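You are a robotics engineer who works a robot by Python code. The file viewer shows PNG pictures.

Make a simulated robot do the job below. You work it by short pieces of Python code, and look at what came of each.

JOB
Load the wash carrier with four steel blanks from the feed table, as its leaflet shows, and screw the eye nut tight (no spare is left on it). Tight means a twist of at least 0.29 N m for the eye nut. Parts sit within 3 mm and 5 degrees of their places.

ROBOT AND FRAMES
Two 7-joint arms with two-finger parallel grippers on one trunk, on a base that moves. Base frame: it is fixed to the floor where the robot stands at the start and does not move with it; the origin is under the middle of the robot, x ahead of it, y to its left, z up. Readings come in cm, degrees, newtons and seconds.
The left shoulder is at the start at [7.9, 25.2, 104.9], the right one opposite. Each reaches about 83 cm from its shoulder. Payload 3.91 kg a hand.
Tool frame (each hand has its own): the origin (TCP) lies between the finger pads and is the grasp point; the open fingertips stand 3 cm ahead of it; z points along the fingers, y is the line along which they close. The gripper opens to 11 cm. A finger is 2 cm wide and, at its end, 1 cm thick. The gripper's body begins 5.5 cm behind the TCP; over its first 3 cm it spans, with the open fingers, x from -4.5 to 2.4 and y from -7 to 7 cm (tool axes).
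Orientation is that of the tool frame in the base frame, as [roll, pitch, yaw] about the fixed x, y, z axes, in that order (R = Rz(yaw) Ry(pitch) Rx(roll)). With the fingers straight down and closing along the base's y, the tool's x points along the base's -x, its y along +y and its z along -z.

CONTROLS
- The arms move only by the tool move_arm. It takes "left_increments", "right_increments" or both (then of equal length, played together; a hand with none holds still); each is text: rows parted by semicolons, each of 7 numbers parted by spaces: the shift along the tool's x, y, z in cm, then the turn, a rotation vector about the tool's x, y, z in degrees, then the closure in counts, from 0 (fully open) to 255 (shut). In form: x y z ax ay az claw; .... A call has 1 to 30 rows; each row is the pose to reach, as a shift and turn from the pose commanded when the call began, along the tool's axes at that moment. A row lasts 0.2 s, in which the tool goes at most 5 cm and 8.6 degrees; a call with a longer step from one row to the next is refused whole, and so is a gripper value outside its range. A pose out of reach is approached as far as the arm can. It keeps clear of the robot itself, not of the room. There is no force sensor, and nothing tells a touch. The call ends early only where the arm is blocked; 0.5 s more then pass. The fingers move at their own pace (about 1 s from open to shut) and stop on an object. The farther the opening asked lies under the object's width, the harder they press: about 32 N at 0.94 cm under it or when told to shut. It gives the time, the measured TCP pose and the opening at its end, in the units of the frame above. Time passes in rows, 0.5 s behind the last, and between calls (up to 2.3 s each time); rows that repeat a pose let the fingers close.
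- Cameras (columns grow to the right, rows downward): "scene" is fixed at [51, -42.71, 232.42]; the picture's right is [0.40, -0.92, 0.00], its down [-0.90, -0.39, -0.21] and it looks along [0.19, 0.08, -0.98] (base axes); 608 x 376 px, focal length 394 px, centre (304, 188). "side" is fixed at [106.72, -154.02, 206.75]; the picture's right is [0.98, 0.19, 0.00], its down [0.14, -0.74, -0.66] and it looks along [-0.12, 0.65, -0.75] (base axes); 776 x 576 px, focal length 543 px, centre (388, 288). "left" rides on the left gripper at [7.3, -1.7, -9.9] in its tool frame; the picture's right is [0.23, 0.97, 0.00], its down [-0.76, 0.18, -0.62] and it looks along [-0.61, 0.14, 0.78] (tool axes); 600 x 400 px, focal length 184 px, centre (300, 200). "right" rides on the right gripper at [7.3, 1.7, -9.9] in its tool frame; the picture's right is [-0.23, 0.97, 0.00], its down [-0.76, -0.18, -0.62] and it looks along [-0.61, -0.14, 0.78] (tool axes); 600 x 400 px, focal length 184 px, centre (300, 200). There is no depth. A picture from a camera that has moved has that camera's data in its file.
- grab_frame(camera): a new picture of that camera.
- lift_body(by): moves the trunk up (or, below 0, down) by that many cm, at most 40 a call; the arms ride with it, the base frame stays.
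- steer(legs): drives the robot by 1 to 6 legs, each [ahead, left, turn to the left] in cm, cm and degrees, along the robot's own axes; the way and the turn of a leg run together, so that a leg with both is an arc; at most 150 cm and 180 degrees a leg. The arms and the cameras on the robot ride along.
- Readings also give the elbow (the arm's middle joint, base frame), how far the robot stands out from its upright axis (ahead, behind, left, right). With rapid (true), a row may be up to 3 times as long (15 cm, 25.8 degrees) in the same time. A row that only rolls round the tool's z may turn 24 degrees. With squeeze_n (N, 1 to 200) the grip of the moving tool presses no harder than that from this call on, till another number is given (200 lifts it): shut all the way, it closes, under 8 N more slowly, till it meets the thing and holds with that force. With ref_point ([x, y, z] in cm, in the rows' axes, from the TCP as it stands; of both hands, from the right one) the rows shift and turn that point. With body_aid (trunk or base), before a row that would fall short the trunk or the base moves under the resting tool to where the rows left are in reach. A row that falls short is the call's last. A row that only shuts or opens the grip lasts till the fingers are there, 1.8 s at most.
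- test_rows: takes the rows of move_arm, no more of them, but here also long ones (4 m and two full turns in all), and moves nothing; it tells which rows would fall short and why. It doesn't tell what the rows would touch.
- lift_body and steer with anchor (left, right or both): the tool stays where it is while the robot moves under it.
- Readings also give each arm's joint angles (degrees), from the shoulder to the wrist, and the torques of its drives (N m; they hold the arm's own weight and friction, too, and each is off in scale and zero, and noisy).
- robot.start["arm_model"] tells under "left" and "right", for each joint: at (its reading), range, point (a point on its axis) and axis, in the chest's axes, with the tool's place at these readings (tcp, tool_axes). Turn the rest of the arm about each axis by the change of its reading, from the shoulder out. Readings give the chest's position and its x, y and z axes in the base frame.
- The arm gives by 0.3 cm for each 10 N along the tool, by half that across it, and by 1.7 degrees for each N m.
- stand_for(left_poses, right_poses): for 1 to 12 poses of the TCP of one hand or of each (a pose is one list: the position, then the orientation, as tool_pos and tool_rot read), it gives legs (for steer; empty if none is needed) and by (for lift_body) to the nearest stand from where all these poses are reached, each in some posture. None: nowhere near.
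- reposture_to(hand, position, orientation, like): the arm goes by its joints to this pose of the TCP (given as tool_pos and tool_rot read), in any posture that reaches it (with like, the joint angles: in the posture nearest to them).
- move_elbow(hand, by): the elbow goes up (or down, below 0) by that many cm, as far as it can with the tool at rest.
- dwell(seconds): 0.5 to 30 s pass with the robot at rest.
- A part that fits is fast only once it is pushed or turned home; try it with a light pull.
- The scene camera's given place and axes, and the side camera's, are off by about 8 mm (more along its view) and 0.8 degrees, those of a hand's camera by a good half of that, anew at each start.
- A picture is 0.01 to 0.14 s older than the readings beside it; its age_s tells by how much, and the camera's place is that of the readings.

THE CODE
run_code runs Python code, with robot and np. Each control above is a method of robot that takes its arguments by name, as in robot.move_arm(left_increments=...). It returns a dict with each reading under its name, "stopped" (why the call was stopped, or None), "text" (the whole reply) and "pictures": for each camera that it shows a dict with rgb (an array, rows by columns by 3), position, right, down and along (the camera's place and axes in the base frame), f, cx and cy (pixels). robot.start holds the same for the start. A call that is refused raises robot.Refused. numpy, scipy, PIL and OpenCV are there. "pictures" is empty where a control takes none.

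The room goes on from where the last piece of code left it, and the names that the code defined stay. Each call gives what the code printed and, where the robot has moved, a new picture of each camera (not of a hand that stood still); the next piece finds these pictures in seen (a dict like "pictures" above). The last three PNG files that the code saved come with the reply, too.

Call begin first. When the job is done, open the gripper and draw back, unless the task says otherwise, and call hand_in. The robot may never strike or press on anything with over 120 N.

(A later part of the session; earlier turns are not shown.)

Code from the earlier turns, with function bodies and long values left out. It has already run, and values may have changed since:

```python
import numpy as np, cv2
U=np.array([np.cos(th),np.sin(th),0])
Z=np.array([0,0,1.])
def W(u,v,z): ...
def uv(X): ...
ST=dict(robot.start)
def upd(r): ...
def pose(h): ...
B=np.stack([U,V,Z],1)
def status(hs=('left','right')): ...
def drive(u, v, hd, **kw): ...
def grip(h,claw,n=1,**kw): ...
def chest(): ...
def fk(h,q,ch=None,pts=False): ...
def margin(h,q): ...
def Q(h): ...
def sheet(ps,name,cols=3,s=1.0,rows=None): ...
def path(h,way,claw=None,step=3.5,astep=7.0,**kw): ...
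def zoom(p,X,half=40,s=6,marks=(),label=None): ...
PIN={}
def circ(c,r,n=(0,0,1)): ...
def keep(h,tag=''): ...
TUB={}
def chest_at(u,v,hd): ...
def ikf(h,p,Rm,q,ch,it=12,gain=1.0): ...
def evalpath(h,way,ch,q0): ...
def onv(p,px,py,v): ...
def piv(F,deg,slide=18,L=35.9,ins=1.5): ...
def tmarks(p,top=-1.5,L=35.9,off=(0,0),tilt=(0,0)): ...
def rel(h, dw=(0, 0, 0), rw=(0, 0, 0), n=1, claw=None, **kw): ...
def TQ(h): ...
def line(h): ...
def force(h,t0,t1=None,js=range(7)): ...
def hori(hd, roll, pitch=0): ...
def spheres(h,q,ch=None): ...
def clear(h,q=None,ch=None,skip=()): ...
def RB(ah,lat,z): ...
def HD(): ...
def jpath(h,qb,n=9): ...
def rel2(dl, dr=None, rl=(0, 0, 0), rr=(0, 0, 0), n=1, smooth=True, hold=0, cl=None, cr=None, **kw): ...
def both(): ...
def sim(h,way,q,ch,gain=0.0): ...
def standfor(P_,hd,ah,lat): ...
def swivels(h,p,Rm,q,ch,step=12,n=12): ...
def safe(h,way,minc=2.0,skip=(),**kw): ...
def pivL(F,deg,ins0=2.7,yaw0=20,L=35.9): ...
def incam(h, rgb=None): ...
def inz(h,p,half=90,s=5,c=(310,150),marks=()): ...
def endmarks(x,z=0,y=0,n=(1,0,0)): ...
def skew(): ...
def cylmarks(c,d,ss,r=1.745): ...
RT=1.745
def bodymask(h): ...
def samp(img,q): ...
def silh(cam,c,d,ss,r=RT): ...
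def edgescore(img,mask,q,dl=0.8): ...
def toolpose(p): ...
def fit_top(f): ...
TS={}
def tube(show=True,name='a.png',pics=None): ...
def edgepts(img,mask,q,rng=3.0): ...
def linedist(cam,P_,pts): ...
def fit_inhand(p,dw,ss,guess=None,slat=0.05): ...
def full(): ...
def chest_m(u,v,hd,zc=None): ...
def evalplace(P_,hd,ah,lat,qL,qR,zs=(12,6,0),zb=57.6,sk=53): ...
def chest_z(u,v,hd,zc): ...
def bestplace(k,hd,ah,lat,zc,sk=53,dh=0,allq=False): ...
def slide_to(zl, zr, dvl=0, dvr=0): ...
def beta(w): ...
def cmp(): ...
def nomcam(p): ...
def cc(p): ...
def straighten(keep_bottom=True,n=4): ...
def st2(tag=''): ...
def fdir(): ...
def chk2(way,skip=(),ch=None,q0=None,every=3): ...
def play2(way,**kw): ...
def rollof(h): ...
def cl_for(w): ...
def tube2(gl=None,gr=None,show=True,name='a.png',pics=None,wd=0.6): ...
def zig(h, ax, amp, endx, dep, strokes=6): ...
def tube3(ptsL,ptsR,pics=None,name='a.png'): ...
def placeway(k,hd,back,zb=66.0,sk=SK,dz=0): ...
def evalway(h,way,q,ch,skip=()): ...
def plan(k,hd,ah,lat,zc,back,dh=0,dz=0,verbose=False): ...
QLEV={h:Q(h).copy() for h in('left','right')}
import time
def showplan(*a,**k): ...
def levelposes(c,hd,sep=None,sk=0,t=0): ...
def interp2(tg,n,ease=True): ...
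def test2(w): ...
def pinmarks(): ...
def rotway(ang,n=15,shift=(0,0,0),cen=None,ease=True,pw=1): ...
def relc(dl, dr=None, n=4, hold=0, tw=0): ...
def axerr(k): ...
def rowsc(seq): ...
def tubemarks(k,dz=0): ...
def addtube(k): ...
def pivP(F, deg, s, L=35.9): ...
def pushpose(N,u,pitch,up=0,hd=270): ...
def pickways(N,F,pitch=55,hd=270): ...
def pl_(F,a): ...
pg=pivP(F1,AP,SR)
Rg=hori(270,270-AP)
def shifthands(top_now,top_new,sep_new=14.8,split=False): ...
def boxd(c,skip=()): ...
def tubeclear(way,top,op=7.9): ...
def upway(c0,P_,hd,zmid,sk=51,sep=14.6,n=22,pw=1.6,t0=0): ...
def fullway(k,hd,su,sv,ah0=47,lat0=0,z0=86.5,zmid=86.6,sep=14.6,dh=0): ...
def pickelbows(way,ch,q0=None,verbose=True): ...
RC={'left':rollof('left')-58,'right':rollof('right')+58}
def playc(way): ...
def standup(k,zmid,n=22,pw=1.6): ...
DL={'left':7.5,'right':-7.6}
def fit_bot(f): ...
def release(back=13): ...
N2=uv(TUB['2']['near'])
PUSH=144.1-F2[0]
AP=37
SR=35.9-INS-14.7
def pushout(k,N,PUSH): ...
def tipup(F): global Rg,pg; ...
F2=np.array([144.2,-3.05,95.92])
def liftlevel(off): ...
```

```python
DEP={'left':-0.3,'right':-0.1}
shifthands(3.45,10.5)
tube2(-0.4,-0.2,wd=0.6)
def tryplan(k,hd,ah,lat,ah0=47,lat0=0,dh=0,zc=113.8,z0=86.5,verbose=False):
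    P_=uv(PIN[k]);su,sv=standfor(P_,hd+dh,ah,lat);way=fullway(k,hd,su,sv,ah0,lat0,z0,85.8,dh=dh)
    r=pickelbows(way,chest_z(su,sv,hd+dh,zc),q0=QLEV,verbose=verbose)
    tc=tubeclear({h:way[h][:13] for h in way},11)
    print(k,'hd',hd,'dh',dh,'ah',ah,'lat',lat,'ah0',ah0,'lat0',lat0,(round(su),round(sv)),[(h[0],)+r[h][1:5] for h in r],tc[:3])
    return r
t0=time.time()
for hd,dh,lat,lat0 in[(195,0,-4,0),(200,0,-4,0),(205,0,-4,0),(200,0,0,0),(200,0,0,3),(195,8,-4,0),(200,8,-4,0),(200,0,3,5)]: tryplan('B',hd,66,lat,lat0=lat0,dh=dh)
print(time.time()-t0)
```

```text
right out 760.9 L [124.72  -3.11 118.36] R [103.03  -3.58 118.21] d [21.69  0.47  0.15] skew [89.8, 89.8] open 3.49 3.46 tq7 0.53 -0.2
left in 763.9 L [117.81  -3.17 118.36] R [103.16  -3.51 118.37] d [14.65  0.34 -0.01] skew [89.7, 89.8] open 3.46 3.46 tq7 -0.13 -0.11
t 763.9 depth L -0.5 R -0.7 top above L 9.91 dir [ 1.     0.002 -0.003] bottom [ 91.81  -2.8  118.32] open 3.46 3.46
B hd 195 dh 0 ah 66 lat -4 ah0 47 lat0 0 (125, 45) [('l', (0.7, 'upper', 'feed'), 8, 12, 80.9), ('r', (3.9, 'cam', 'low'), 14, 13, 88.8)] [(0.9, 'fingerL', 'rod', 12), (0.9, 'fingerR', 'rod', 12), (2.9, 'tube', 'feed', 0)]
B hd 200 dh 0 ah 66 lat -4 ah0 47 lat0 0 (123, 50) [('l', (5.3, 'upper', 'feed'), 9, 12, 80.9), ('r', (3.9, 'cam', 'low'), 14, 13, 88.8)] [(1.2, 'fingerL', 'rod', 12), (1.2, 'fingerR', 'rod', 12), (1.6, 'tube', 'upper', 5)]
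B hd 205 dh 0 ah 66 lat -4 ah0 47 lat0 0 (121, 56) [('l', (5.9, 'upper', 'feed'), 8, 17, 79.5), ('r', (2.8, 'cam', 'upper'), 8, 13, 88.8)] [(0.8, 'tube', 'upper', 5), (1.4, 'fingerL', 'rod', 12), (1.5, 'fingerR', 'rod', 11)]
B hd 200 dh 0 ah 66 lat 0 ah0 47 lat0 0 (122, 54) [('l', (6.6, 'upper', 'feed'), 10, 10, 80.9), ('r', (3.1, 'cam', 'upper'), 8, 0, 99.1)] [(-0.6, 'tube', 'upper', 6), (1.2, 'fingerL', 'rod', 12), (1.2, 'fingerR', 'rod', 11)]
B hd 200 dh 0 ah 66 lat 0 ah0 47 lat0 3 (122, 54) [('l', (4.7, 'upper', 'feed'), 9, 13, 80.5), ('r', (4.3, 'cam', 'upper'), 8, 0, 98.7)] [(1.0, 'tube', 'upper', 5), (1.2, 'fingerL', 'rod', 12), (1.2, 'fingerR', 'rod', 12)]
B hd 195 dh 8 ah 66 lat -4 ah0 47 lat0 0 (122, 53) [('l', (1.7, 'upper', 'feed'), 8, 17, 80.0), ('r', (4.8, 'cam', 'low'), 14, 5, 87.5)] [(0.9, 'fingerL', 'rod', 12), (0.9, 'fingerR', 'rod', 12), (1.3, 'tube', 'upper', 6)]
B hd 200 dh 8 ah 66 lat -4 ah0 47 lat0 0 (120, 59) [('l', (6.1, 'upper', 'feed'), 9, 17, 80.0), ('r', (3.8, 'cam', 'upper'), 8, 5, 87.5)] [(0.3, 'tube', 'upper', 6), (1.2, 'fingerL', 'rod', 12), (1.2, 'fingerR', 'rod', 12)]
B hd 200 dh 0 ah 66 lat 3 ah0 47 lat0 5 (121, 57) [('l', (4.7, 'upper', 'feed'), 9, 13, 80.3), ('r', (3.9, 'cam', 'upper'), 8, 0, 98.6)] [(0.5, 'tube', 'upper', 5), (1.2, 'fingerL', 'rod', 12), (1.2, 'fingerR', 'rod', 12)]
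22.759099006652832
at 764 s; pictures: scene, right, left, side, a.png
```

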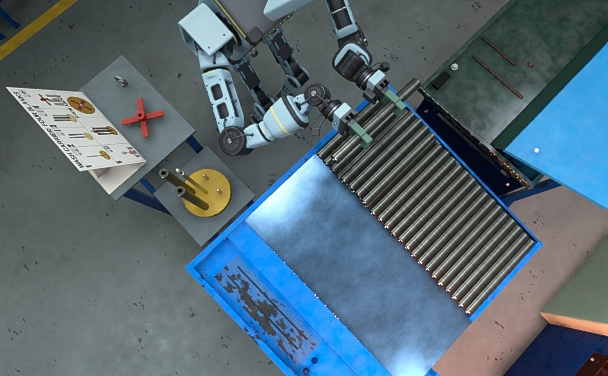

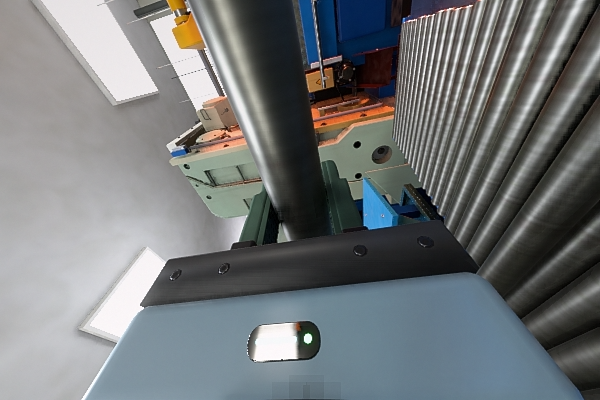

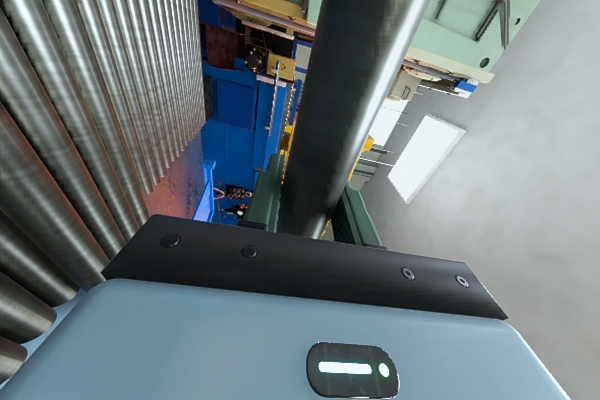

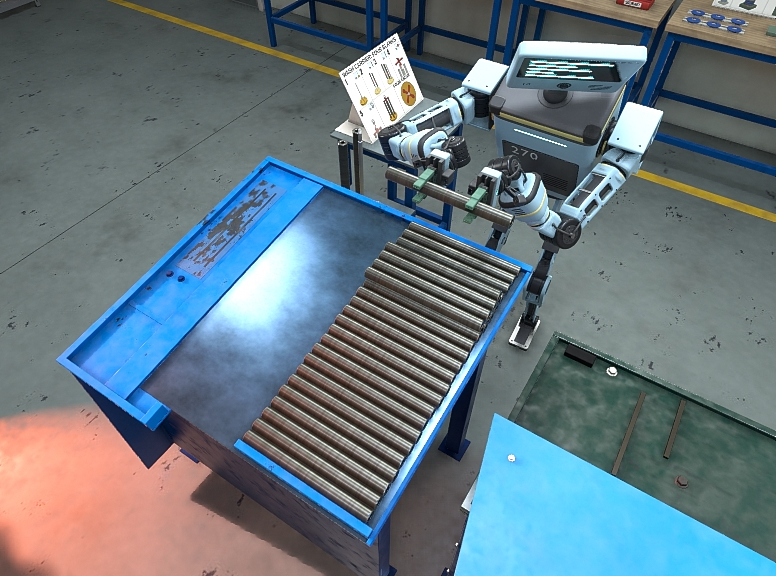

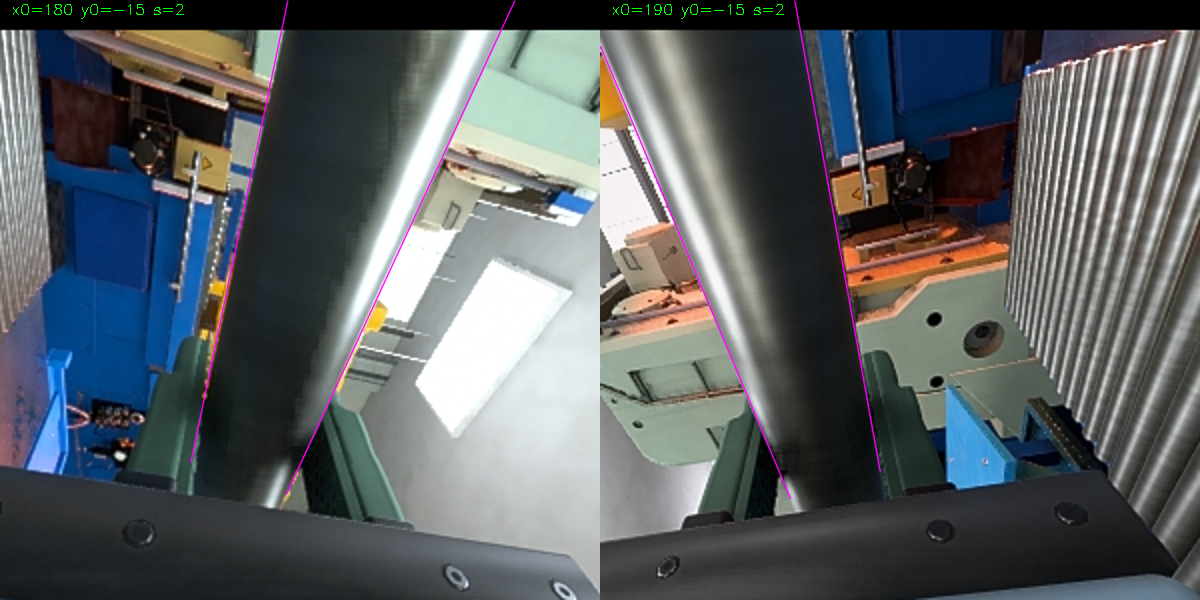

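```python
DEP={'left':-0.5,'right':-0.7}
def fullway(k,hd,su,sv,ah0=47,lat0=0,z0=86.5,zmid=86.6,sep=14.6,dh=0):
    P_=uv(PIN[k]);a_=np.radians(hd+dh);f_=np.array([np.cos(a_),np.sin(a_),0]);l_=np.array([-np.sin(a_),np.cos(a_),0])
    c0=np.array([su,sv,z0])+ah0*f_+lat0*l_;w=upway(c0,P_,hd,zmid,sep=sep,n=10,pw=PW);out={}
    for h in w:
        out[h]=[levelposes(c0,hd,sep,sk)[h] for sk in(0,25,51)]+w[h]+[(w[h][-1][0]-Z*dz,w[h][-1][1]) for dz in(5,10.0)]
    return out
for PW,hd,dh,lat,lat0,z0,ah,ah0 in[(2.5,200,0,-5,-1,90,66,47),(2.5,202,0,-6,-1,90,66,47),(2.5,202,0,-6,-1,94,66,47),(3,202,0,-6,-2,94,65,47),(2.5,202,0,-8,-3,94,66,48),(2.5,204,-4,-4,0,94,65,47)]:
    print(PW,z0,end=' ');tryplan('B',hd,ah,lat,ah0=ah0,lat0=lat0,dh=dh,z0=z0)
```

```text
2.5 90 B hd 200 dh 0 ah 66 lat -5 ah0 47 lat0 -1 (124, 49) [('l', (4.2, 'upper', 'feed'), 9, 11, 81.1), ('r', (4.4, 'cam', 'low'), 14, 16, 90.6)] [(1.3, 'fingerL', 'rod', 12), (1.3, 'fingerR', 'rod', 12), (3.1, 'tube', 'upper', 6)]
2.5 90 B hd 202 dh 0 ah 66 lat -6 ah0 47 lat0 -1 (123, 50) [('l', (5.5, 'upper', 'feed'), 9, 11, 81.1), ('r', (4.4, 'cam', 'low'), 14, 19, 88.2)] [(1.2, 'fingerR', 'rod', 12), (1.3, 'fingerL', 'rod', 12), (3.4, 'fingerR', 'tD', 12)]
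2.5 94 B hd 202 dh 0 ah 66 lat -6 ah0 47 lat0 -1 (123, 50) [('l', (4.6, 'upper', 'feed'), 9, 9, 81.2), ('r', (4.4, 'cam', 'low'), 14, 16, 89.6)] [(1.2, 'fingerR', 'rod', 12), (1.3, 'fingerL', 'rod', 12), (3.4, 'fingerR', 'tD', 12)]
3 94 B hd 202 dh 0 ah 65 lat -6 ah0 47 lat0 -2 (122, 50) [('l', (5.1, 'upper', 'feed'), 9, 8, 81.4), ('r', (4.4, 'cam', 'low'), 14, 15, 89.9)] [(1.2, 'fingerR', 'rod', 12), (1.3, 'fingerL', 'rod', 12), (3.4, 'fingerR', 'tD', 12)]
2.5 94 B hd 202 dh 0 ah 66 lat -8 ah0 48 lat0 -3 (124, 49) [('l', (2.6, 'upper', 'feed'), 8, 10, 80.4), ('r', (4.4, 'cam', 'low'), 14, 16, 93.7)] [(1.2, 'fingerR', 'rod', 12), (1.3, 'fingerL', 'rod', 12), (3.4, 'fingerR', 'tD', 12)]
2.5 94 B hd 204 dh -4 ah 65 lat -4 ah0 47 lat0 0 (122, 50) [('l', (6.3, 'upper', 'feed'), 9, 7, 81.6), ('r', (4.4, 'cam', 'low'), 14, 17, 87.8)] [(1.2, 'fingerR', 'rod', 12), (1.3, 'fingerL', 'rod', 12), (3.4, 'fingerR', 'tD', 12)]
at 764 s; pictures: none, as the robot has not moved
```

```python
PW=2.5;HDG=202;PB=uv(PIN['B']);Z0=89;LAT0=-1
su,sv=standfor(PB,HDG,66,-5.5);pu,pv=standfor(PB,HDG,66+28,-5.5);print(su,sv,pu,pv)
drive(125,75,270);drive(pu,pv+6,HDG);drive(pu,pv,HDG);st2('pre')
w=interp2(levelposes(uv(RB(47,LAT0,Z0)),HD()),22);chk2(w);tc=tubeclear(w,11,3.5);print(tc)
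assert tc[0][0]>4
play2(w);status()
r=pickelbows(fullway('B',HDG,su,sv,47,LAT0,Z0,85.8),chest_at(su,sv,HDG));print(r)
```

```text
123.21447066519549 50.91452396533286 149.17561859306554 61.4035085809784
pre 773.4 L [ 89.11  36.51 118.28] R [ 83.47  50.07 118.35] d [  5.64 -13.56  -0.07] skew [89.6, 89.6] open 3.46 3.46 tq7 -0.09 -0.03
left minclear (14.2, 'upper', 'feed') margin 12 err 0.0 end q [ 33.  12. -51. 119. -63. -58. -26.] end p [107.37  37.62  89.  ] elbow [149.98  29.05  80.05]
right minclear (32.5, 'upper', 'upper') margin 18 err 0.0 end q [ 68.  30. -87. 122. -48. -89.  -3.] end p [101.66  51.15  89.  ] elbow [109.98  87.72  89.75]
[(15.7, 'tube', 'feed', 15), (25.3, 'fingerL', 'feed', 13), (26.2, 'tube', 'row1b', 1), (27.0, 'tube', 'cross', 13), (27.9, 'tube', 'upper', 18)]
t 778.3 robot uv [149.    61.35] head_uv -157.9 trunk [-39.1, 12.3] out [50.8, 29.3, 37.5, 45.3] chest [144.78  59.49 113.74]
left p [107.58  37.48  89.06] x [ 0.371 -0.928 -0.002] y [ 0.002 -0.001  1.   ] z [-0.928 -0.371  0.002] open 3.46 
   q [32.3, 12.6, -50.1, 119.6, -62.4, -57.8, -26.6] tq [11.88, -5.62, 2.33, 10.39, -1.47, 1.44, -0.12] elbow [150.46  29.19  79.82]
right p [101.84  51.11  89.08] x [-0.371  0.928  0.003] y [ 0.004  0.005 -1.   ] z [-0.928 -0.371 -0.005] open 3.46 
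   q [68.0, 29.9, -87.0, 121.9, -47.9, -89.7, -3.3] tq [21.55, -2.36, 9.48, 11.06, -2.35, 0.89, -0.02] elbow [110.36  87.68  89.53]
left elbow z 92.3 (-6.5, 'upper', 'feed') 0 mg 7 e 0.0 [ 78.  25. -97. 119. -43. -97.   2.]
left elbow z 89.7 (-6.5, 'upper', 'feed') 0 mg 12 e 0.0 [ 70.  26. -89. 119. -48. -92.  -3.]
left elbow z 87.2 (-6.5, 'upper', 'feed') 0 mg 17 e 0.0 [ 62.  25. -81. 119. -51. -86.  -8.]
left elbow z 85.0 (-6.5, 'upper', 'feed') 0 mg 18 e 0.0 [ 54.  24. -73. 119. -55. -80. -12.]
left elbow z 83.0 (-6.5, 'upper', 'feed') 2 mg 18 e 0.0 [ 47.  21. -65. 119. -58. -73. -17.]
left elbow z 81.4 (-6.0, 'upper', 'feed') 6 mg 18 e 0.0 [ 40.  17. -58. 119. -60. -66. -21.]
left elbow z 80.2 (-3.5, 'upper', 'feed') 6 mg 18 e 0.0 [ 33.  13. -51. 119. -62. -59. -26.]
left elbow z 79.5 (-0.8, 'upper', 'feed') 7 mg 17 e 0.0 [ 27.   7. -45. 119. -64. -51. -31.]
left elbow z 79.4 (1.8, 'upper', 'feed') 8 mg 15 e 0.0 [ 22.   1. -39. 119. -65. -43. -36.]
left elbow z 79.9 (4.2, 'upper', 'feed') 8 mg 14 e 0.0 [ 17.  -5. -33. 119. -65. -35. -42.]
left elbow z 81.0 (6.1, 'upper', 'feed') 9 mg 11 e 0.0 [ 13. -12. -29. 119. -64. -28. -49.]
right elbow z 96.7 (4.2, 'fore', 'upper') 13 mg 7 e 0.0 [  88.   28. -108.  121.  -38. -102.   11.]
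right elbow z 93.9 (4.3, 'fore', 'upper') 13 mg 11 e 0.0 [  80.   29. -100.  121.  -42.  -97.    5.]
right elbow z 91.3 (4.4, 'cam', 'low') 14 mg 16 e 0.0 [ 73.  30. -92. 121. -46. -92.   0.]
right elbow z 88.8 (4.4, 'cam', 'low') 14 mg 18 e 0.0 [ 65.  30. -84. 121. -50. -87.  -5.]
right elbow z 86.5 (4.4, 'cam', 'low') 14 mg 18 e 0.0 [ 57.  28. -75. 121. -53. -81.  -9.]
right elbow z 84.4 (4.4, 'cam', 'low') 14 mg 17 e 0.0 [ 49.  26. -67. 121. -55. -75. -14.]
right elbow z 82.5 (4.4, 'cam', 'low') 14 mg 17 e 0.0 [ 42.  23. -60. 121. -58. -68. -18.]
right elbow z 81.1 (4.4, 'cam', 'low') 14 mg 16 e 0.0 [ 35.  19. -52. 121. -60. -61. -23.]
right elbow z 80.0 (4.4, 'cam', 'low') 14 mg 15 e 0.0 [ 29.  13. -45. 121. -61. -54. -28.]
right elbow z 79.5 (4.4, 'cam', 'low') 14 mg 14 e 0.0 [ 24.   7. -39. 121. -62. -46. -34.]
right elbow z 79.5 (4.4, 'cam', 'low') 14 mg 14 e 0.0 [ 19.   1. -34. 121. -62. -39. -40.]
{'left': (np.float64(8.2), (6.1, 'upper', 'feed'), 9, 11, 81.0, array([ 12.84733289, -12.12318591, -28.62536815, 119.0550392 , -63.54657362, -27.61562219, -48.61903241])), 'right': (np.float64(8.0), (4.4, 'cam', 'low'), 14, 18, 88.8, array([ 64.85408273,  29.74341251, -83.71283246, 121.3245323 , -49.50501229, -86.84026897,  -4.62736633]))}
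at 778 s; pictures: scene, right, left, side
```

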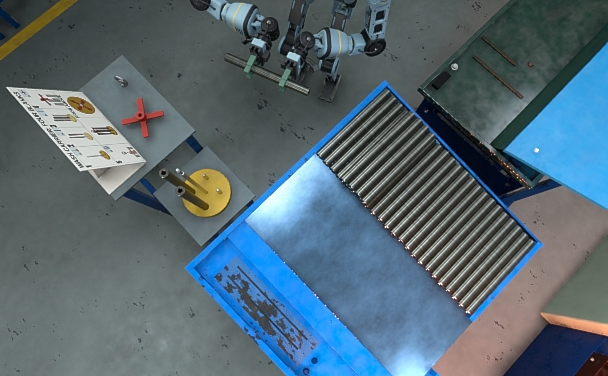

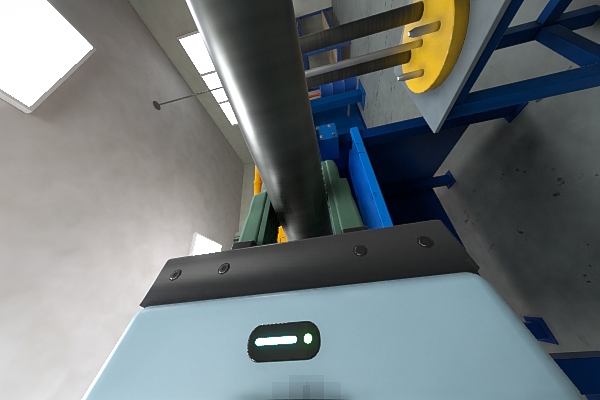

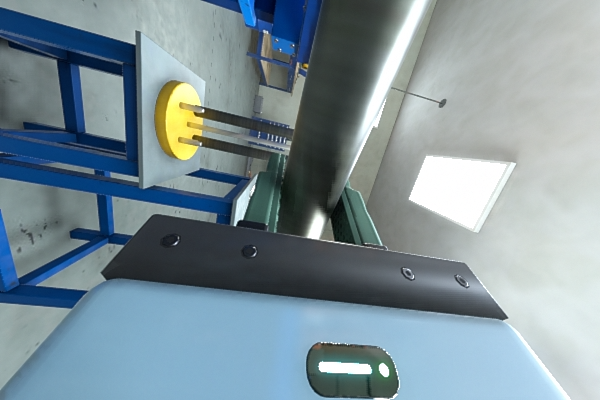

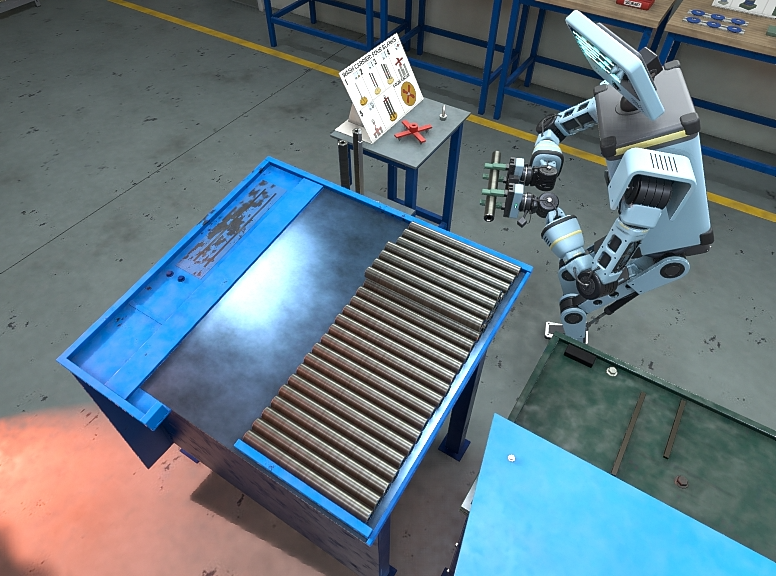

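```python
def way45(k,hd,su,sv,dh,ah0,lat0,z0,t0,pw,zmid=85.8,sep=14.6,n=6):
    P_=uv(PIN[k]);a_=np.radians(hd+dh);f_=np.array([np.cos(a_),np.sin(a_),0]);l_=np.array([-np.sin(a_),np.cos(a_),0])
    c0=np.array([su,sv,z0])+ah0*f_+lat0*l_;w=upway(c0,P_,hd,zmid,sep=sep,n=n,pw=pw,t0=t0);out={}
    for h in w: out[h]=[levelposes(c0,hd,sep,51,t0)[h]]+w[h]+[(w[h][-1][0]-Z*dz,w[h][-1][1]) for dz in(5,10.0)]
    return out
QT={'left':np.array([70,15,-85,105,-45,-90,-105.]),'right':np.array([58,22,-75,105,-57,-72,0.])}
def try45(k,hd,dh,ah,lat,ah0,lat0,z0=88,t0=50,pw=1.5,zc=113.8,verbose=False):
    P_=uv(PIN[k]);su,sv=standfor(P_,hd+dh,ah,lat);way=way45(k,hd,su,sv,dh,ah0,lat0,z0,t0,pw);ch=chest_z(su,sv,hd+dh,zc);out=[]
    for h in way:
        p,Rm=way[h][0];q=sim(h,[(p,Rm)],QT[h],ch)[0][0];best=None
        for qq in swivels(h,p,Rm,q,ch,step=16,n=7):
            qs=sim(h,way[h],qq,ch);cs=[clear(h,q_,ch)[0] for q_,e in qs];mg=min(margin(h,q_) for q_,e in qs);e=max(e for q_,e in qs)
            el=float(fk(h,qq,ch,True)[2][3][2]);c=min(cs)
            if verbose and mg>3: print(h,'el %.1f mg %.0f'%(el,mg),qq.round(),[c_[0] for c_ in cs],c[1:])
            s=min(c[0],6)+min(mg,20)/5-100*(e>0.3)-100*(mg<7)-100*(min(q_[1] for q_,e in qs)<-8)
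            if best is None or s>best[0]: best=(round(s,1),c,round(mg),round(el),round(qq[0]))
        out.append(best)
    tc=[x for x in tubeclear({h:way[h][:7] for h in way},11) if x[2]!='rod']
    print(k,hd,'dh',dh,'ah',ah,'lat',lat,'ah0',ah0,'lat0',lat0,'zc',zc,(round(su),round(sv)),out,tc[:1])
    return out
t0_=time.time()
try45('B',204,0,67,-5,52,-4,verbose=True)
for hd,dh,ah,lat in[(208,0,67,-5),(208,0,67,-9),(212,0,67,-9),(204,8,67,-8),(204,16,67,-14),(208,8,67,-10),(208,-8,67,-2)]: try45('B',hd,dh,ah,lat,52,lat+2)
print(time.time()-t0_)
```

```text
left el 111.7 mg 5 [ 118.    4. -127.  111.   -1. -107.  -64.] [10.9, 11.7, 13.0, 14.2, 12.5, 8.8, 6.6, 6.6, 6.6] ('body', 'rod')
left el 108.1 mg 8 [ 111.    8. -120.  111.   -9. -107.  -73.] [6.8, 7.6, 9.0, 10.6, 11.9, 8.8, 6.6, 6.6, 6.6] ('body', 'rod')
left el 104.3 mg 10 [ 104.   12. -113.  111.  -17. -105.  -82.] [2.8, 3.6, 5.0, 6.7, 8.4, 8.8, 6.6, 6.6, 6.6] ('upper', 'row1b')
left el 100.6 mg 13 [  97.   14. -105.  111.  -24. -102.  -90.] [-0.8, -0.1, 1.3, 3.1, 5.0, 6.8, 6.6, 6.6, 6.6] ('upper', 'row1b')
left el 96.8 mg 17 [ 88.  16. -97. 111. -31. -98. -98.] [-3.5, -2.8, -1.5, 0.2, 2.2, 4.1, 5.3, 5.0, 6.2] ('upper', 'feed')
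left el 93.2 mg 18 [  80.   16.  -88.  111.  -37.  -93. -105.] [-4.6, -4.4, -3.8, -2.3, -0.3, 1.9, 3.4, 3.9, 5.8] ('upper', 'feed')
left el 89.8 mg 19 [  72.   15.  -80.  111.  -42.  -87. -112.] [-3.1, -3.0, -2.7, -2.0, -0.8, 1.1, 2.6, 3.7, 6.0] ('upper', 'feed')
left el 86.7 mg 18 [  63.   13.  -71.  111.  -47.  -81. -118.] [-0.8, -0.7, -0.6, -0.2, 0.7, 2.0, 3.1, 4.5, 6.6] ('upper', 'feed')
left el 84.1 mg 17 [  55.   10.  -63.  111.  -51.  -74. -125.] [2.3, 2.2, 2.2, 2.4, 2.9, 3.8, 4.7, 5.9, 6.6] ('upper', 'feed')
left el 82.2 mg 15 [  47.    5.  -55.  111.  -55.  -66. -131.] [6.0, 5.9, 5.7, 5.5, 5.6, 6.1, 6.6, 6.6, 6.6] ('upper', 'feed')
left el 80.9 mg 13 [  40.   -1.  -48.  111.  -59.  -58. -137.] [10.3, 10.1, 9.7, 9.2, 8.9, 8.8, 6.6, 6.6, 6.6] ('body', 'rod')
left el 80.6 mg 10 [  34.   -7.  -41.  111.  -61.  -49. -143.] [13.7, 13.5, 13.3, 12.8, 12.3, 8.8, 6.6, 6.6, 6.6] ('body', 'rod')
left el 81.2 mg 5 [  28.  -15.  -35.  111.  -62.  -40. -150.] [16.0, 15.8, 15.4, 15.0, 12.5, 8.8, 6.6, 6.6, 6.6] ('body', 'rod')
right el 104.9 mg 8 [ 107.   10. -139.  104.  -15. -105.   45.] [6.1, 5.5, 4.3, 3.6, 5.0, 5.7, 5.2, 4.1, 4.6] ('cam', 'upper')
right el 102.2 mg 10 [ 101.   16. -131.  104.  -23. -102.   37.] [6.1, 5.5, 4.3, 3.6, 5.0, 5.2, 4.7, 3.9, 4.6] ('cam', 'upper')
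right el 99.4 mg 11 [  95.   20. -123.  104.  -30.  -98.   30.] [6.1, 5.5, 4.3, 3.6, 5.0, 4.8, 4.4, 3.8, 4.6] ('cam', 'upper')
right el 96.5 mg 11 [  88.   24. -113.  104.  -36.  -94.   23.] [6.1, 5.5, 4.3, 3.6, 5.0, 4.6, 4.1, 3.8, 4.6] ('cam', 'upper')
right el 93.6 mg 11 [  80.   26. -104.  104.  -42.  -89.   17.] [6.1, 5.5, 4.3, 3.6, 5.0, 4.6, 4.0, 3.9, 4.6] ('cam', 'upper')
right el 90.9 mg 11 [ 72.  27. -94. 104. -47. -83.  11.] [6.1, 5.5, 4.3, 3.6, 5.0, 4.7, 4.0, 4.1, 4.6] ('cam', 'upper')
right el 88.3 mg 11 [ 64.  27. -84. 104. -52. -78.   6.] [6.1, 5.5, 4.3, 3.6, 5.0, 4.9, 4.2, 4.3, 4.6] ('cam', 'upper')
right el 85.9 mg 11 [ 56.  26. -74. 104. -56. -71.   1.] [6.1, 5.5, 4.3, 3.6, 5.0, 5.4, 4.5, 4.7, 4.6] ('cam', 'upper')
right el 83.7 mg 11 [ 48.  23. -64. 104. -60. -64.  -4.] [6.1, 5.5, 4.3, 3.6, 5.0, 5.9, 5.0, 5.0, 4.6] ('cam', 'upper')
right el 81.9 mg 10 [ 40.  19. -55. 104. -64. -56.  -8.] [6.1, 5.5, 4.3, 3.6, 5.0, 6.3, 5.6, 5.5, 4.6] ('cam', 'upper')
right el 80.5 mg 10 [ 34.  14. -46. 104. -67. -48. -13.] [6.1, 5.5, 4.3, 3.6, 5.0, 6.7, 6.1, 5.9, 4.6] ('cam', 'upper')
right el 79.7 mg 9 [ 28.   7. -37. 104. -71. -40. -18.] [6.1, 5.5, 4.3, 3.6, 5.0, 7.1, 6.4, 6.2, 4.5] ('cam', 'upper')
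right el 79.5 mg 9 [ 23.  -0. -29. 104. -73. -31. -23.] [6.1, 5.5, 4.3, 3.6, 5.0, 7.5, 6.4, 6.4, 4.5] ('cam', 'upper')
right el 80.0 mg 8 [ 19.  -8. -22. 104. -74. -21. -29.] [6.1, 5.5, 4.3, 3.6, 5.0, 7.7, 6.4, 6.4, 4.5] ('cam', 'upper')
B 204 dh 0 ah 67 lat -5 ah0 52 lat0 -4 zc 113.8 (123, 54) [(np.float64(8.6), (5.5, 'upper', 'feed'), 15, 82, 47), (np.float64(-94.1), (3.6, 'cam', 'upper'), 11, 94, 80)] [(2.9, 'tube', 'upper', 0)]
B 208 dh 0 ah 67 lat -5 ah0 52 lat0 -3 zc 113.8 (121, 58) [(np.float64(9.1), (6.2, 'body', 'rod'), 16, 82, 47), (np.float64(-95.1), (2.7, 'cam', 'upper'), 11, 88, 64)] [(3.0, 'fingerR', 'tD', 6)]
B 208 dh 0 ah 67 lat -9 ah0 52 lat0 -7 zc 113.8 (123, 55) [(np.float64(-92.5), (6.2, 'body', 'rod'), 7, 82, 48), (np.float64(6.7), (2.7, 'cam', 'upper'), 22, 89, 64)] [(3.0, 'fingerR', 'tD', 6)]
B 212 dh 0 ah 67 lat -9 ah0 52 lat0 -7 zc 113.8 (122, 59) [(np.float64(-92.5), (5.8, 'body', 'rod'), 9, 84, 55), (np.float64(5.3), (1.3, 'cam', 'upper'), 22, 89, 64)] [(2.5, 'fingerR', 'tD', 6)]
B 204 dh 8 ah 67 lat -8 ah0 52 lat0 -6 zc 113.8 (121, 60) [(np.float64(9.0), (6.6, 'body', 'rod'), 15, 83, 50), (np.float64(-95.0), (3.0, 'cam', 'upper'), 10, 90, 69)] [(1.9, 'tube', 'upper', 0)]
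B 204 dh 16 ah 67 lat -14 ah0 52 lat0 -12 zc 113.8 (120, 64) [(np.float64(-92.3), (6.6, 'body', 'rod'), 9, 89, 69), (np.float64(5.6), (1.7, 'cam', 'upper'), 20, 90, 66)] [(0.0, 'tube', 'upper', 0)]
B 208 dh 8 ah 67 lat -10 ah0 52 lat0 -8 zc 113.8 (120, 63) [(np.float64(-91.4), (6.1, 'upper', 'feed'), 13, 88, 66), (np.float64(5.0), (1.4, 'cam', 'upper'), 18, 90, 69)] [(1.3, 'tube', 'upper', 0)]
B 208 dh -8 ah 67 lat -2 ah0 52 lat0 0 zc 113.8 (124, 52) [(np.float64(8.1), (5.1, 'upper', 'feed'), 15, 82, 44), (np.float64(-193.6), (4.0, 'cam', 'upper'), 12, 86, 59)] [(3.0, 'fingerR', 'tD', 6)]
15.980376243591309
at 778 s; pictures: none, as the robot has not moved
```

```python
for hd,dh,ah,lat,ah0,lat0 in[(202,0,65,-7,51,-4),(203,0,65,-6.5,51,-4),(202,3,65,-7.5,51,-5),(202,0,66,-6,51,-3),(200,4,65,-7.5,50,-4)]: try45('B',hd,dh,ah,lat,ah0,lat0,z0=89)
try45('B',202,2,65,-7,50,-4,z0=89,verbose=True)
```

```text
B 202 dh 0 ah 65 lat -7 ah0 51 lat0 -4 zc 113.8 (123, 49) [(np.float64(1.2), (-1.9, 'upper', 'feed'), 16, 84, 54), (np.float64(8.4), (4.4, 'cam', 'low'), 24, 88, 63)] [(3.4, 'fingerR', 'tD', 6)]
B 203 dh 0 ah 65 lat -6.5 ah0 51 lat0 -4 zc 113.8 (122, 51) [(np.float64(2.7), (-0.6, 'upper', 'feed'), 16, 84, 54), (np.float64(8.4), (4.4, 'cam', 'low'), 22, 86, 55)] [(3.4, 'fingerR', 'tD', 6)]
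B 202 dh 3 ah 65 lat -7.5 ah0 51 lat0 -5 zc 113.8 (122, 52) [(np.float64(3.2), (-0.1, 'upper', 'feed'), 17, 84, 56), (np.float64(8.4), (4.4, 'cam', 'low'), 22, 86, 54)] [(3.4, 'fingerR', 'tD', 6)]
B 202 dh 0 ah 66 lat -6 ah0 51 lat0 -3 zc 113.8 (123, 50) [(np.float64(1.8), (-1.5, 'upper', 'feed'), 16, 84, 54), (np.float64(8.2), (4.4, 'cam', 'low'), 19, 91, 72)] [(3.4, 'fingerR', 'tD', 6)]
B 200 dh 4 ah 65 lat -7.5 ah0 50 lat0 -4 zc 113.8 (122, 51) [(np.float64(4.6), (1.5, 'upper', 'feed'), 16, 82, 47), (np.float64(8.4), (4.4, 'cam', 'low'), 22, 90, 70)] [(3.4, 'fingerR', 'tD', 6)]
left el 112.0 mg 6 [ 119.    5. -126.  116.   -3. -109.  -66.] [9.4, 10.2, 11.5, 12.8, 12.9, 9.1, 6.8, 6.8, 6.8] ('body', 'rod')
left el 108.3 mg 7 [ 112.    9. -120.  116.  -11. -108.  -75.] [6.1, 6.9, 8.1, 9.6, 10.8, 9.1, 6.8, 6.8, 6.8] ('fore', 'row1b')
left el 104.5 mg 9 [ 104.   13. -113.  116.  -18. -106.  -84.] [2.1, 2.8, 4.1, 5.6, 7.1, 8.4, 6.8, 6.8, 6.8] ('upper', 'row1b')
left el 100.6 mg 12 [  97.   15. -105.  116.  -25. -103.  -92.] [-1.8, -1.1, 0.2, 1.8, 3.6, 5.2, 6.3, 5.1, 5.2] ('upper', 'row1b')
left el 96.8 mg 16 [  88.   17.  -97.  116.  -31.  -99. -100.] [-5.6, -4.9, -3.6, -1.7, 0.4, 2.5, 3.8, 3.1, 4.0] ('upper', 'row1b')
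left el 93.1 mg 18 [  80.   17.  -89.  116.  -37.  -94. -107.] [-6.5, -6.5, -5.7, -4.2, -2.1, 0.1, 1.6, 1.8, 3.5] ('upper', 'feed')
left el 89.6 mg 18 [  71.   16.  -80.  116.  -42.  -88. -114.] [-6.2, -6.0, -5.6, -4.7, -3.2, -1.1, 0.6, 1.6, 3.7] ('upper', 'feed')
left el 86.5 mg 18 [  62.   14.  -72.  116.  -47.  -82. -121.] [-3.8, -3.8, -3.5, -2.8, -1.7, -0.2, 1.1, 2.4, 4.4] ('upper', 'feed')
left el 83.9 mg 17 [  54.   11.  -64.  116.  -51.  -75. -127.] [-0.8, -0.8, -0.7, -0.3, 0.5, 1.7, 2.7, 3.8, 5.5] ('upper', 'feed')
left el 81.9 mg 15 [  46.    6.  -56.  116.  -54.  -67. -133.] [3.0, 2.9, 2.8, 2.9, 3.3, 4.0, 4.8, 5.6, 6.8] ('upper', 'feed')
left el 80.7 mg 13 [  39.    1.  -49.  116.  -57.  -59. -140.] [7.4, 7.2, 6.9, 6.6, 6.5, 6.9, 6.8, 6.8, 6.8] ('upper', 'feed')
left el 80.3 mg 8 [  32.   -6.  -42.  116.  -58.  -50. -146.] [11.0, 10.8, 10.6, 10.2, 9.9, 9.1, 6.8, 6.8, 6.8] ('body', 'rod')
left el 80.9 mg 3 [  26.  -13.  -37.  116.  -59.  -41. -154.] [13.3, 13.1, 12.8, 12.4, 12.2, 9.1, 6.8, 6.8, 6.8] ('body', 'rod')
right el 104.4 mg 5 [ 106.   11. -137.  108.  -15. -110.   42.] [7.8, 7.3, 6.1, 5.3, 6.1, 5.8, 5.2, 4.0, 4.4] ('fore', 'upper')
right el 101.6 mg 8 [ 100.   16. -129.  108.  -23. -107.   34.] [7.8, 7.3, 6.1, 5.3, 6.1, 5.3, 4.7, 3.7, 4.4] ('fore', 'upper')
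right el 98.7 mg 12 [  94.   21. -121.  108.  -30. -103.   26.] [7.8, 7.3, 6.1, 5.3, 6.1, 5.0, 4.3, 3.6, 4.4] ('fore', 'upper')
right el 95.8 mg 16 [  86.   24. -112.  108.  -37.  -99.   19.] [7.8, 7.3, 6.1, 5.3, 6.1, 4.7, 4.0, 3.6, 4.4] ('fore', 'upper')
right el 93.0 mg 21 [  79.   26. -103.  108.  -43.  -94.   13.] [7.8, 7.3, 6.1, 5.3, 6.1, 4.7, 3.9, 3.7, 4.4] ('fore', 'upper')
right el 90.2 mg 23 [ 70.  27. -93. 108. -48. -88.   8.] [7.8, 7.3, 6.1, 5.3, 6.1, 4.8, 4.0, 3.9, 4.4] ('fore', 'upper')
right el 87.6 mg 22 [ 62.  27. -83. 108. -53. -82.   3.] [7.8, 7.3, 6.1, 5.3, 6.1, 5.1, 4.2, 4.3, 4.4] ('fore', 'upper')
right el 85.3 mg 22 [ 54.  26. -74. 108. -57. -75.  -2.] [7.8, 7.3, 6.1, 5.3, 6.1, 5.6, 4.6, 4.7, 4.4] ('cam', 'low')
right el 83.2 mg 21 [ 45.  23. -64. 108. -61. -68.  -7.] [7.8, 7.3, 6.1, 5.3, 6.1, 6.2, 5.1, 5.2, 4.4] ('cam', 'low')
right el 81.5 mg 19 [ 38.  19. -55. 108. -65. -60. -11.] [7.8, 7.3, 6.1, 5.3, 6.1, 7.0, 5.8, 5.8, 4.4] ('cam', 'low')
right el 80.2 mg 18 [ 31.  13. -46. 108. -69. -52. -16.] [7.8, 7.3, 6.1, 5.3, 6.1, 7.5, 6.5, 6.3, 4.4] ('cam', 'low')
right el 79.6 mg 17 [ 25.   7. -38. 108. -72. -43. -20.] [7.8, 7.3, 6.1, 5.3, 6.1, 7.9, 6.6, 6.6, 4.4] ('cam', 'low')
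right el 79.6 mg 15 [ 20.  -1. -30. 108. -74. -33. -24.] [7.8, 7.3, 6.1, 5.3, 6.1, 8.2, 6.6, 6.6, 4.4] ('cam', 'low')
right el 80.3 mg 9 [ 16.  -9. -23. 108. -76. -24. -30.] [7.8, 7.3, 6.1, 5.3, 6.1, 8.2, 6.6, 6.6, 4.4] ('cam', 'low')
B 202 dh 2 ah 65 lat -7 ah0 50 lat0 -4 zc 113.8 (122, 51) [(np.float64(5.8), (2.8, 'upper', 'feed'), 15, 82, 46), (np.float64(8.4), (4.4, 'cam', 'low'), 22, 85, 54)] [(3.4, 'fingerR', 'tD', 6)]
at 778 s; pictures: none, as the robot has not moved
```

```python
HDG=203;su,sv=standfor(PB,HDG,66,-6)
w=interp2(levelposes(uv(RB(51,-3.5,89)),HD()),6);play2(w)
upd(robot.move_elbow(hand='left',by=-4));upd(robot.move_elbow(hand='right',by=-2));print(Q('left'),Q('right'),ST['left_elbow'][2],ST['right_elbow'][2]);st2('elbows')
def twist(a=58):
    global RC
    f_=B.T@fdir();r0={h:rollof(h) for h in DL}
    RC={'left':r0['left']-a,'right':r0['right']+a}
    rel2((0,0,0),rl=f_*a,rr=-f_*a,n=14,hold=2);st2('twist');setDL()
def setDL():
    for h in DL: DL[h]=float((rollof(h)-RC[h]+180)%360-180)
    print('wind-up',{h:round(DL[h],1) for h in DL},'by torque',[round(1.7*TQ(h)[6],1) for h in DL])
twist(58)
w=rotway(50,n=12);chk2(w);tc=tubeclear(w,10.8);print(tc[:2]);assert tc[0][0]>4
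playc(w);RC={h:RC[h]-50 for h in RC};st2('50');setDL()
tube2(-0.5,-0.7,wd=0.6);status()
ch=chest_at(su,sv,HDG);way=way45('B',HDG,su,sv,0,51,-3.5,89,50,1.5)
for h in way:
    qs=sim(h,way[h],Q(h),ch);print(h,[clear(h,q_,ch)[0][0] for q_,e in qs],round(min(margin(h,q_) for q_,e in qs)),qs[-1][0].round())
```

```text
[ 34.4   3.3 -45.  110.5 -63.  -51.7 -29.5] [ 65.2  33.7 -78.2 118.5 -45.9 -78.4  -2.7] 79.8 89.88
elbows 781.3 L [102.58  38.42  89.09] R [96.94 51.98 88.96] d [  5.64 -13.56   0.13] skew [89.9, 89.8] open 3.46 3.46 tq7 -0.04 0.09
twist 784.7 L [102.6   38.47  89.11] R [97.01 51.92 89.12] d [  5.59 -13.45  -0.01] skew [39.4, 39.0] open 7.93 7.95 tq7 -4.54 -3.93
wind-up {'left': 7.4, 'right': -7.0} by torque [np.float64(-7.7), np.float64(-6.7)]
left minclear (10.7, 'upper', 'feed') margin 30 err 0.0 end q [  55.    9.  -62.  114.  -51.  -75. -127.] end p [101.62  40.87  94.69] elbow [138.47  26.71  83.77]
right minclear (30.5, 'body', 'upper') margin 26 err 0.0 end q [ 62.  27. -81. 107. -53. -78.   2.] end p [98.   49.52 83.54] elbow [112.23  87.1   87.49]
[(16.9, 'tube', 'feed', 0), (22.3, 'tube', 'upper', 5)]
50 787.5 L [101.65  40.78  94.5 ] R [98.02 49.55 83.3 ] d [ 3.63 -8.77 11.2 ] skew [10.9, 89.4] open 7.97 7.81 tq7 -4.25 -3.56
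wind-up {'left': 7.1, 'right': -7.6} by torque [np.float64(-7.2), np.float64(-6.1)]
t 787.5 depth L -0.5 R -1.0 top above L 9.97 dir [ 0.217 -0.613  0.76 ] bottom [96.53 56.89 74.73] open 7.97 7.81
t 787.5 robot uv [149.    61.35] head_uv -157.9 trunk [-39.1, 12.3] out [54.9, 29.3, 35.0, 44.2] chest [144.73  59.56 113.65]
left p [101.65  40.78  94.5 ] x [-0.082  0.17   0.982] y [-0.378  0.906 -0.189] z [-0.922 -0.387 -0.01 ] open 7.97 
   q [54.4, 9.0, -62.0, 113.6, -51.3, -75.5, -127.5] tq [16.96, -1.7, 4.18, 6.34, -3.15, 0.86, -4.25] elbow [138.82  27.18  83.9 ]
right p [98.02 49.55 83.3 ] x [-0.375  0.927  0.007] y [-0.009  0.004 -1.   ] z [-0.927 -0.375  0.007] open 7.81 
   q [62.7, 27.4, -82.2, 107.2, -52.8, -78.3, 3.6] tq [22.61, 1.52, 7.09, 6.46, -2.9, -0.83, -3.56] elbow [112.05  86.88  87.57]
left [0.1, 0.1, 0.2, 0.5, 1.3, 2.5, 3.5, 4.6, 6.3] 16 [  72.   -7.  -72.   55.  -55.  -59. -130.]
right [7.4, 6.9, 5.7, 4.9, 5.9, 5.3, 4.4, 4.4, 4.4] 19 [ 68.  -4. -79.  29. -73. -52.  86.]
at 787 s; pictures: scene, right, left, side, a.png
```

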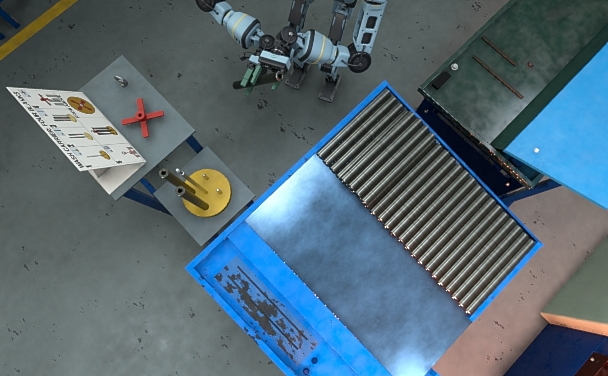

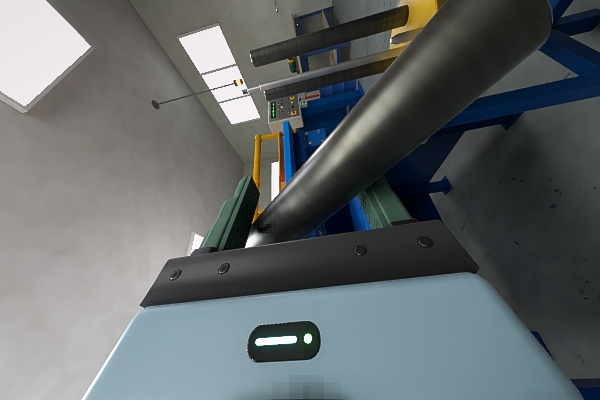

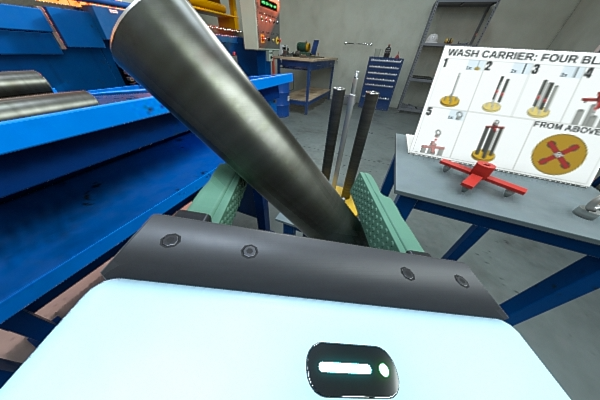

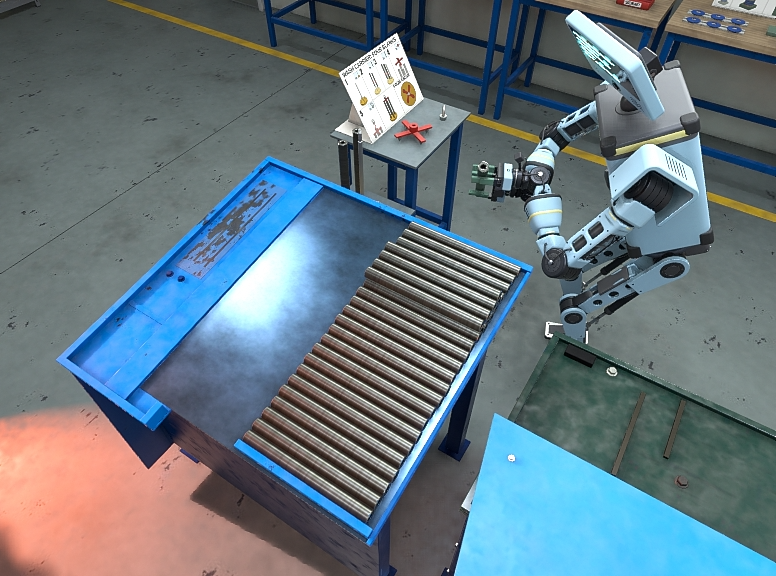

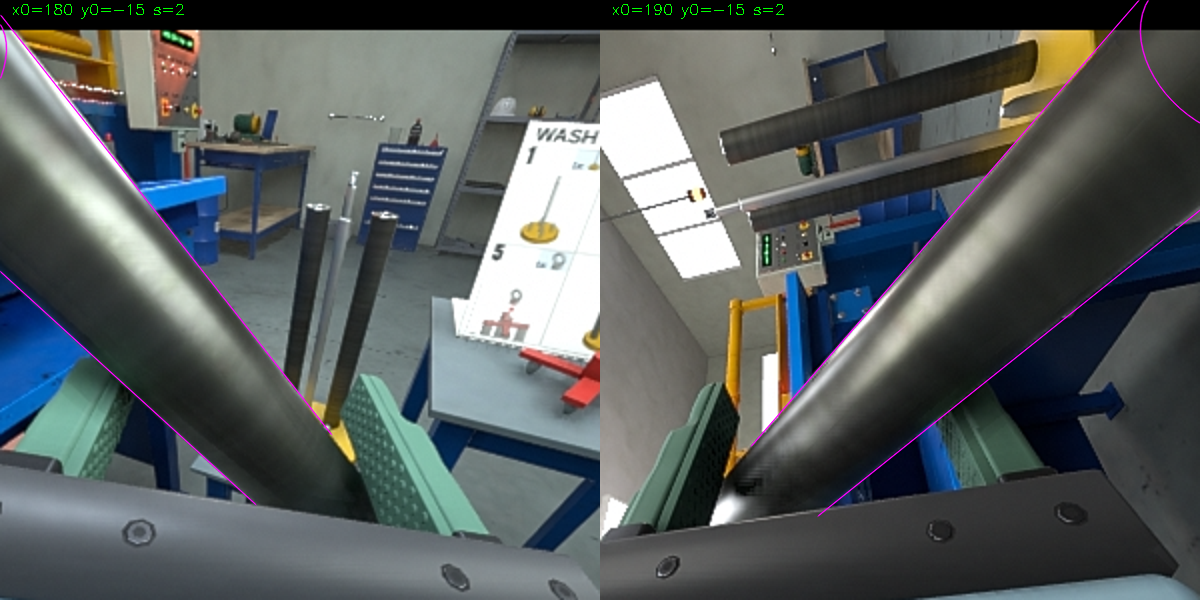

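```python
upd(robot.move_elbow(hand='left',by=-5));st2('elbow');print(Q('left'),uv(ST['left_elbow']));setDL()
DEP={'left':-0.5,'right':-1.0}
ch=chest_at(su,sv,HDG);way=way45('B',HDG,su,sv,0,51,-3.5,89,50,1.5)
for h in way:
    qs=sim(h,way[h],Q(h),ch);print(h,[clear(h,q_,ch)[0][0] for q_,e in qs],round(min(margin(h,q_) for q_,e in qs)),qs[-1][0].round())
print(tubeclear({h:way[h][:7] for h in way},10))
```

```text
elbow 788.5 L [101.61  40.81  94.53] R [98.02 49.64 83.37] d [ 3.59 -8.83 11.16] skew [11.1, 88.8] open 8.03 7.94 tq7 -4.11 -3.38
[  38.1   -3.   -46.   113.6  -58.3  -57.6 -141.5] [143.69  35.86  80.34]
wind-up {'left': 6.9, 'right': -6.9} by torque [np.float64(-7.0), np.float64(-5.7)]
left [9.4, 9.2, 8.8, 8.4, 8.2, 8.3, 6.7, 6.7, 6.7] 11 [  63.  -12.  -53.   55.  -71.  -49. -136.]
right [7.2, 6.7, 5.5, 4.8, 5.9, 5.1, 4.3, 4.3, 4.4] 18 [ 68.  -5. -79.  27. -74. -52.  87.]
[(1.1, 'fingerR', 'rod', 6), (1.3, 'fingerL', 'rod', 6), (2.8, 'fingerR', 'tD', 6), (3.6, 'fingerL', 'tD', 6), (3.9, 'tube', 'rod', 6)]
at 789 s; pictures: scene, side
```

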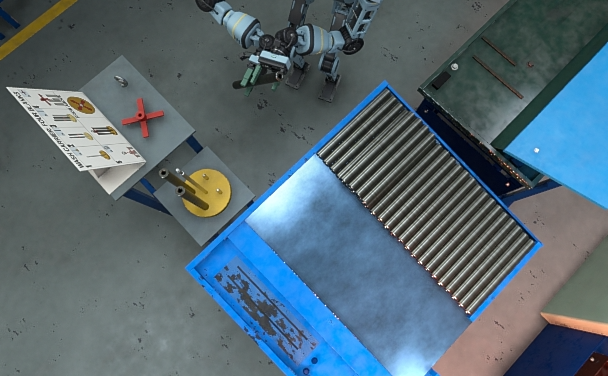

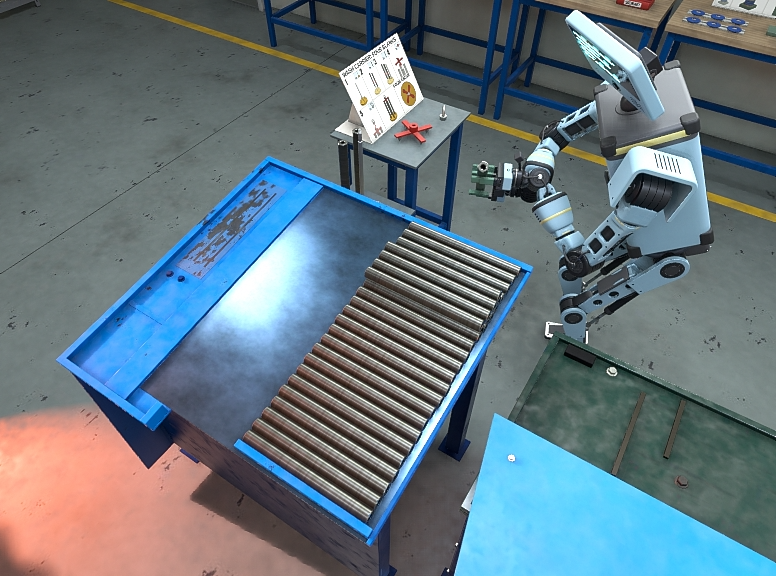

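```python
su,sv=standfor(PB,HDG,65.3,-6.3)
drive(su,sv,HD());st2('stand');setDL();status()
rel2((0,0,0),n=2);st2('hold');setDL()
tube2(-0.5,-1.0,wd=0.6)
w=standup('B',86.2,n=14,pw=1.5);chk2(w);print(tubeclear(w,10));print(test2(w))
```

```text
stand 790.9 L [74.78 30.18 94.54] R [71.16 38.66 83.4 ] d [ 3.62 -8.48 11.14] skew [11.1, 89.0] open 8.03 7.94 tq7 -4.07 -3.45
wind-up {'left': 6.9, 'right': -7.1} by torque [np.float64(-6.9), np.float64(-5.9)]
t 790.9 robot uv [122.25  50.27] head_uv -157.7 trunk [-39.1, 12.3] out [55.0, 29.3, 31.6, 44.2] chest [117.8   48.9  113.66]
left p [74.78 30.18 94.54] x [-0.085  0.173  0.981] y [-0.382  0.904 -0.192] z [-0.92  -0.392 -0.011] open 8.03 
   q [38.2, -3.0, -46.1, 113.6, -58.4, -57.8, -141.5] tq [14.63, -5.0, 1.3, 8.45, -3.81, 1.49, -4.07] elbow [116.86  25.27  80.85]
right p [71.16 38.66 83.4 ] x [-0.378  0.926  0.016] y [-0.014  0.011 -1.   ] z [-0.926 -0.378  0.009] open 7.94 
   q [62.8, 27.4, -82.2, 107.3, -52.7, -78.4, 3.0] tq [22.51, 1.68, 7.4, 4.98, -2.72, -0.74, -3.45] elbow [84.92 76.27 87.85]
hold 791.5 L [74.98 30.16 94.55] R [71.2  38.62 83.4 ] d [ 3.78 -8.46 11.15] skew [5.6, 85.7] open 6.98 6.99 tq7 -3.3 -2.79
wind-up {'left': 12.4, 'right': -12.3} by torque [np.float64(-5.6), np.float64(-4.7)]
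t 791.5 depth L -0.5 R -1.0 top above L 9.29 dir [ 0.224 -0.6    0.767] bottom [69.46 46.28 74.14] open 6.98 6.99
left minclear (6.6, 'body', 'rod') margin 13 err 0.0 end q [  63.  -10.  -47.   76.  -59.  -53. -155.] end p [59.5  31.1  93.46] elbow [104.02  24.82  87.34]
right minclear (4.4, 'fore', 'upper') margin 33 err 0.0 end q [ 67.  10. -72.  68. -59. -57.  60.] end p [59.03 30.92 78.97] elbow [85.2  66.16 87.62]
[(0.8, 'fingerR', 'rod', 13), (1.0, 'fingerL', 'rod', 13), (3.1, 'fingerR', 'tD', 13), (3.9, 'tube', 'rod', 12), (4.3, 'tube', 'upper', 0)]
every row is in reach
at 792 s; pictures: scene, right, left, side, a.png
```

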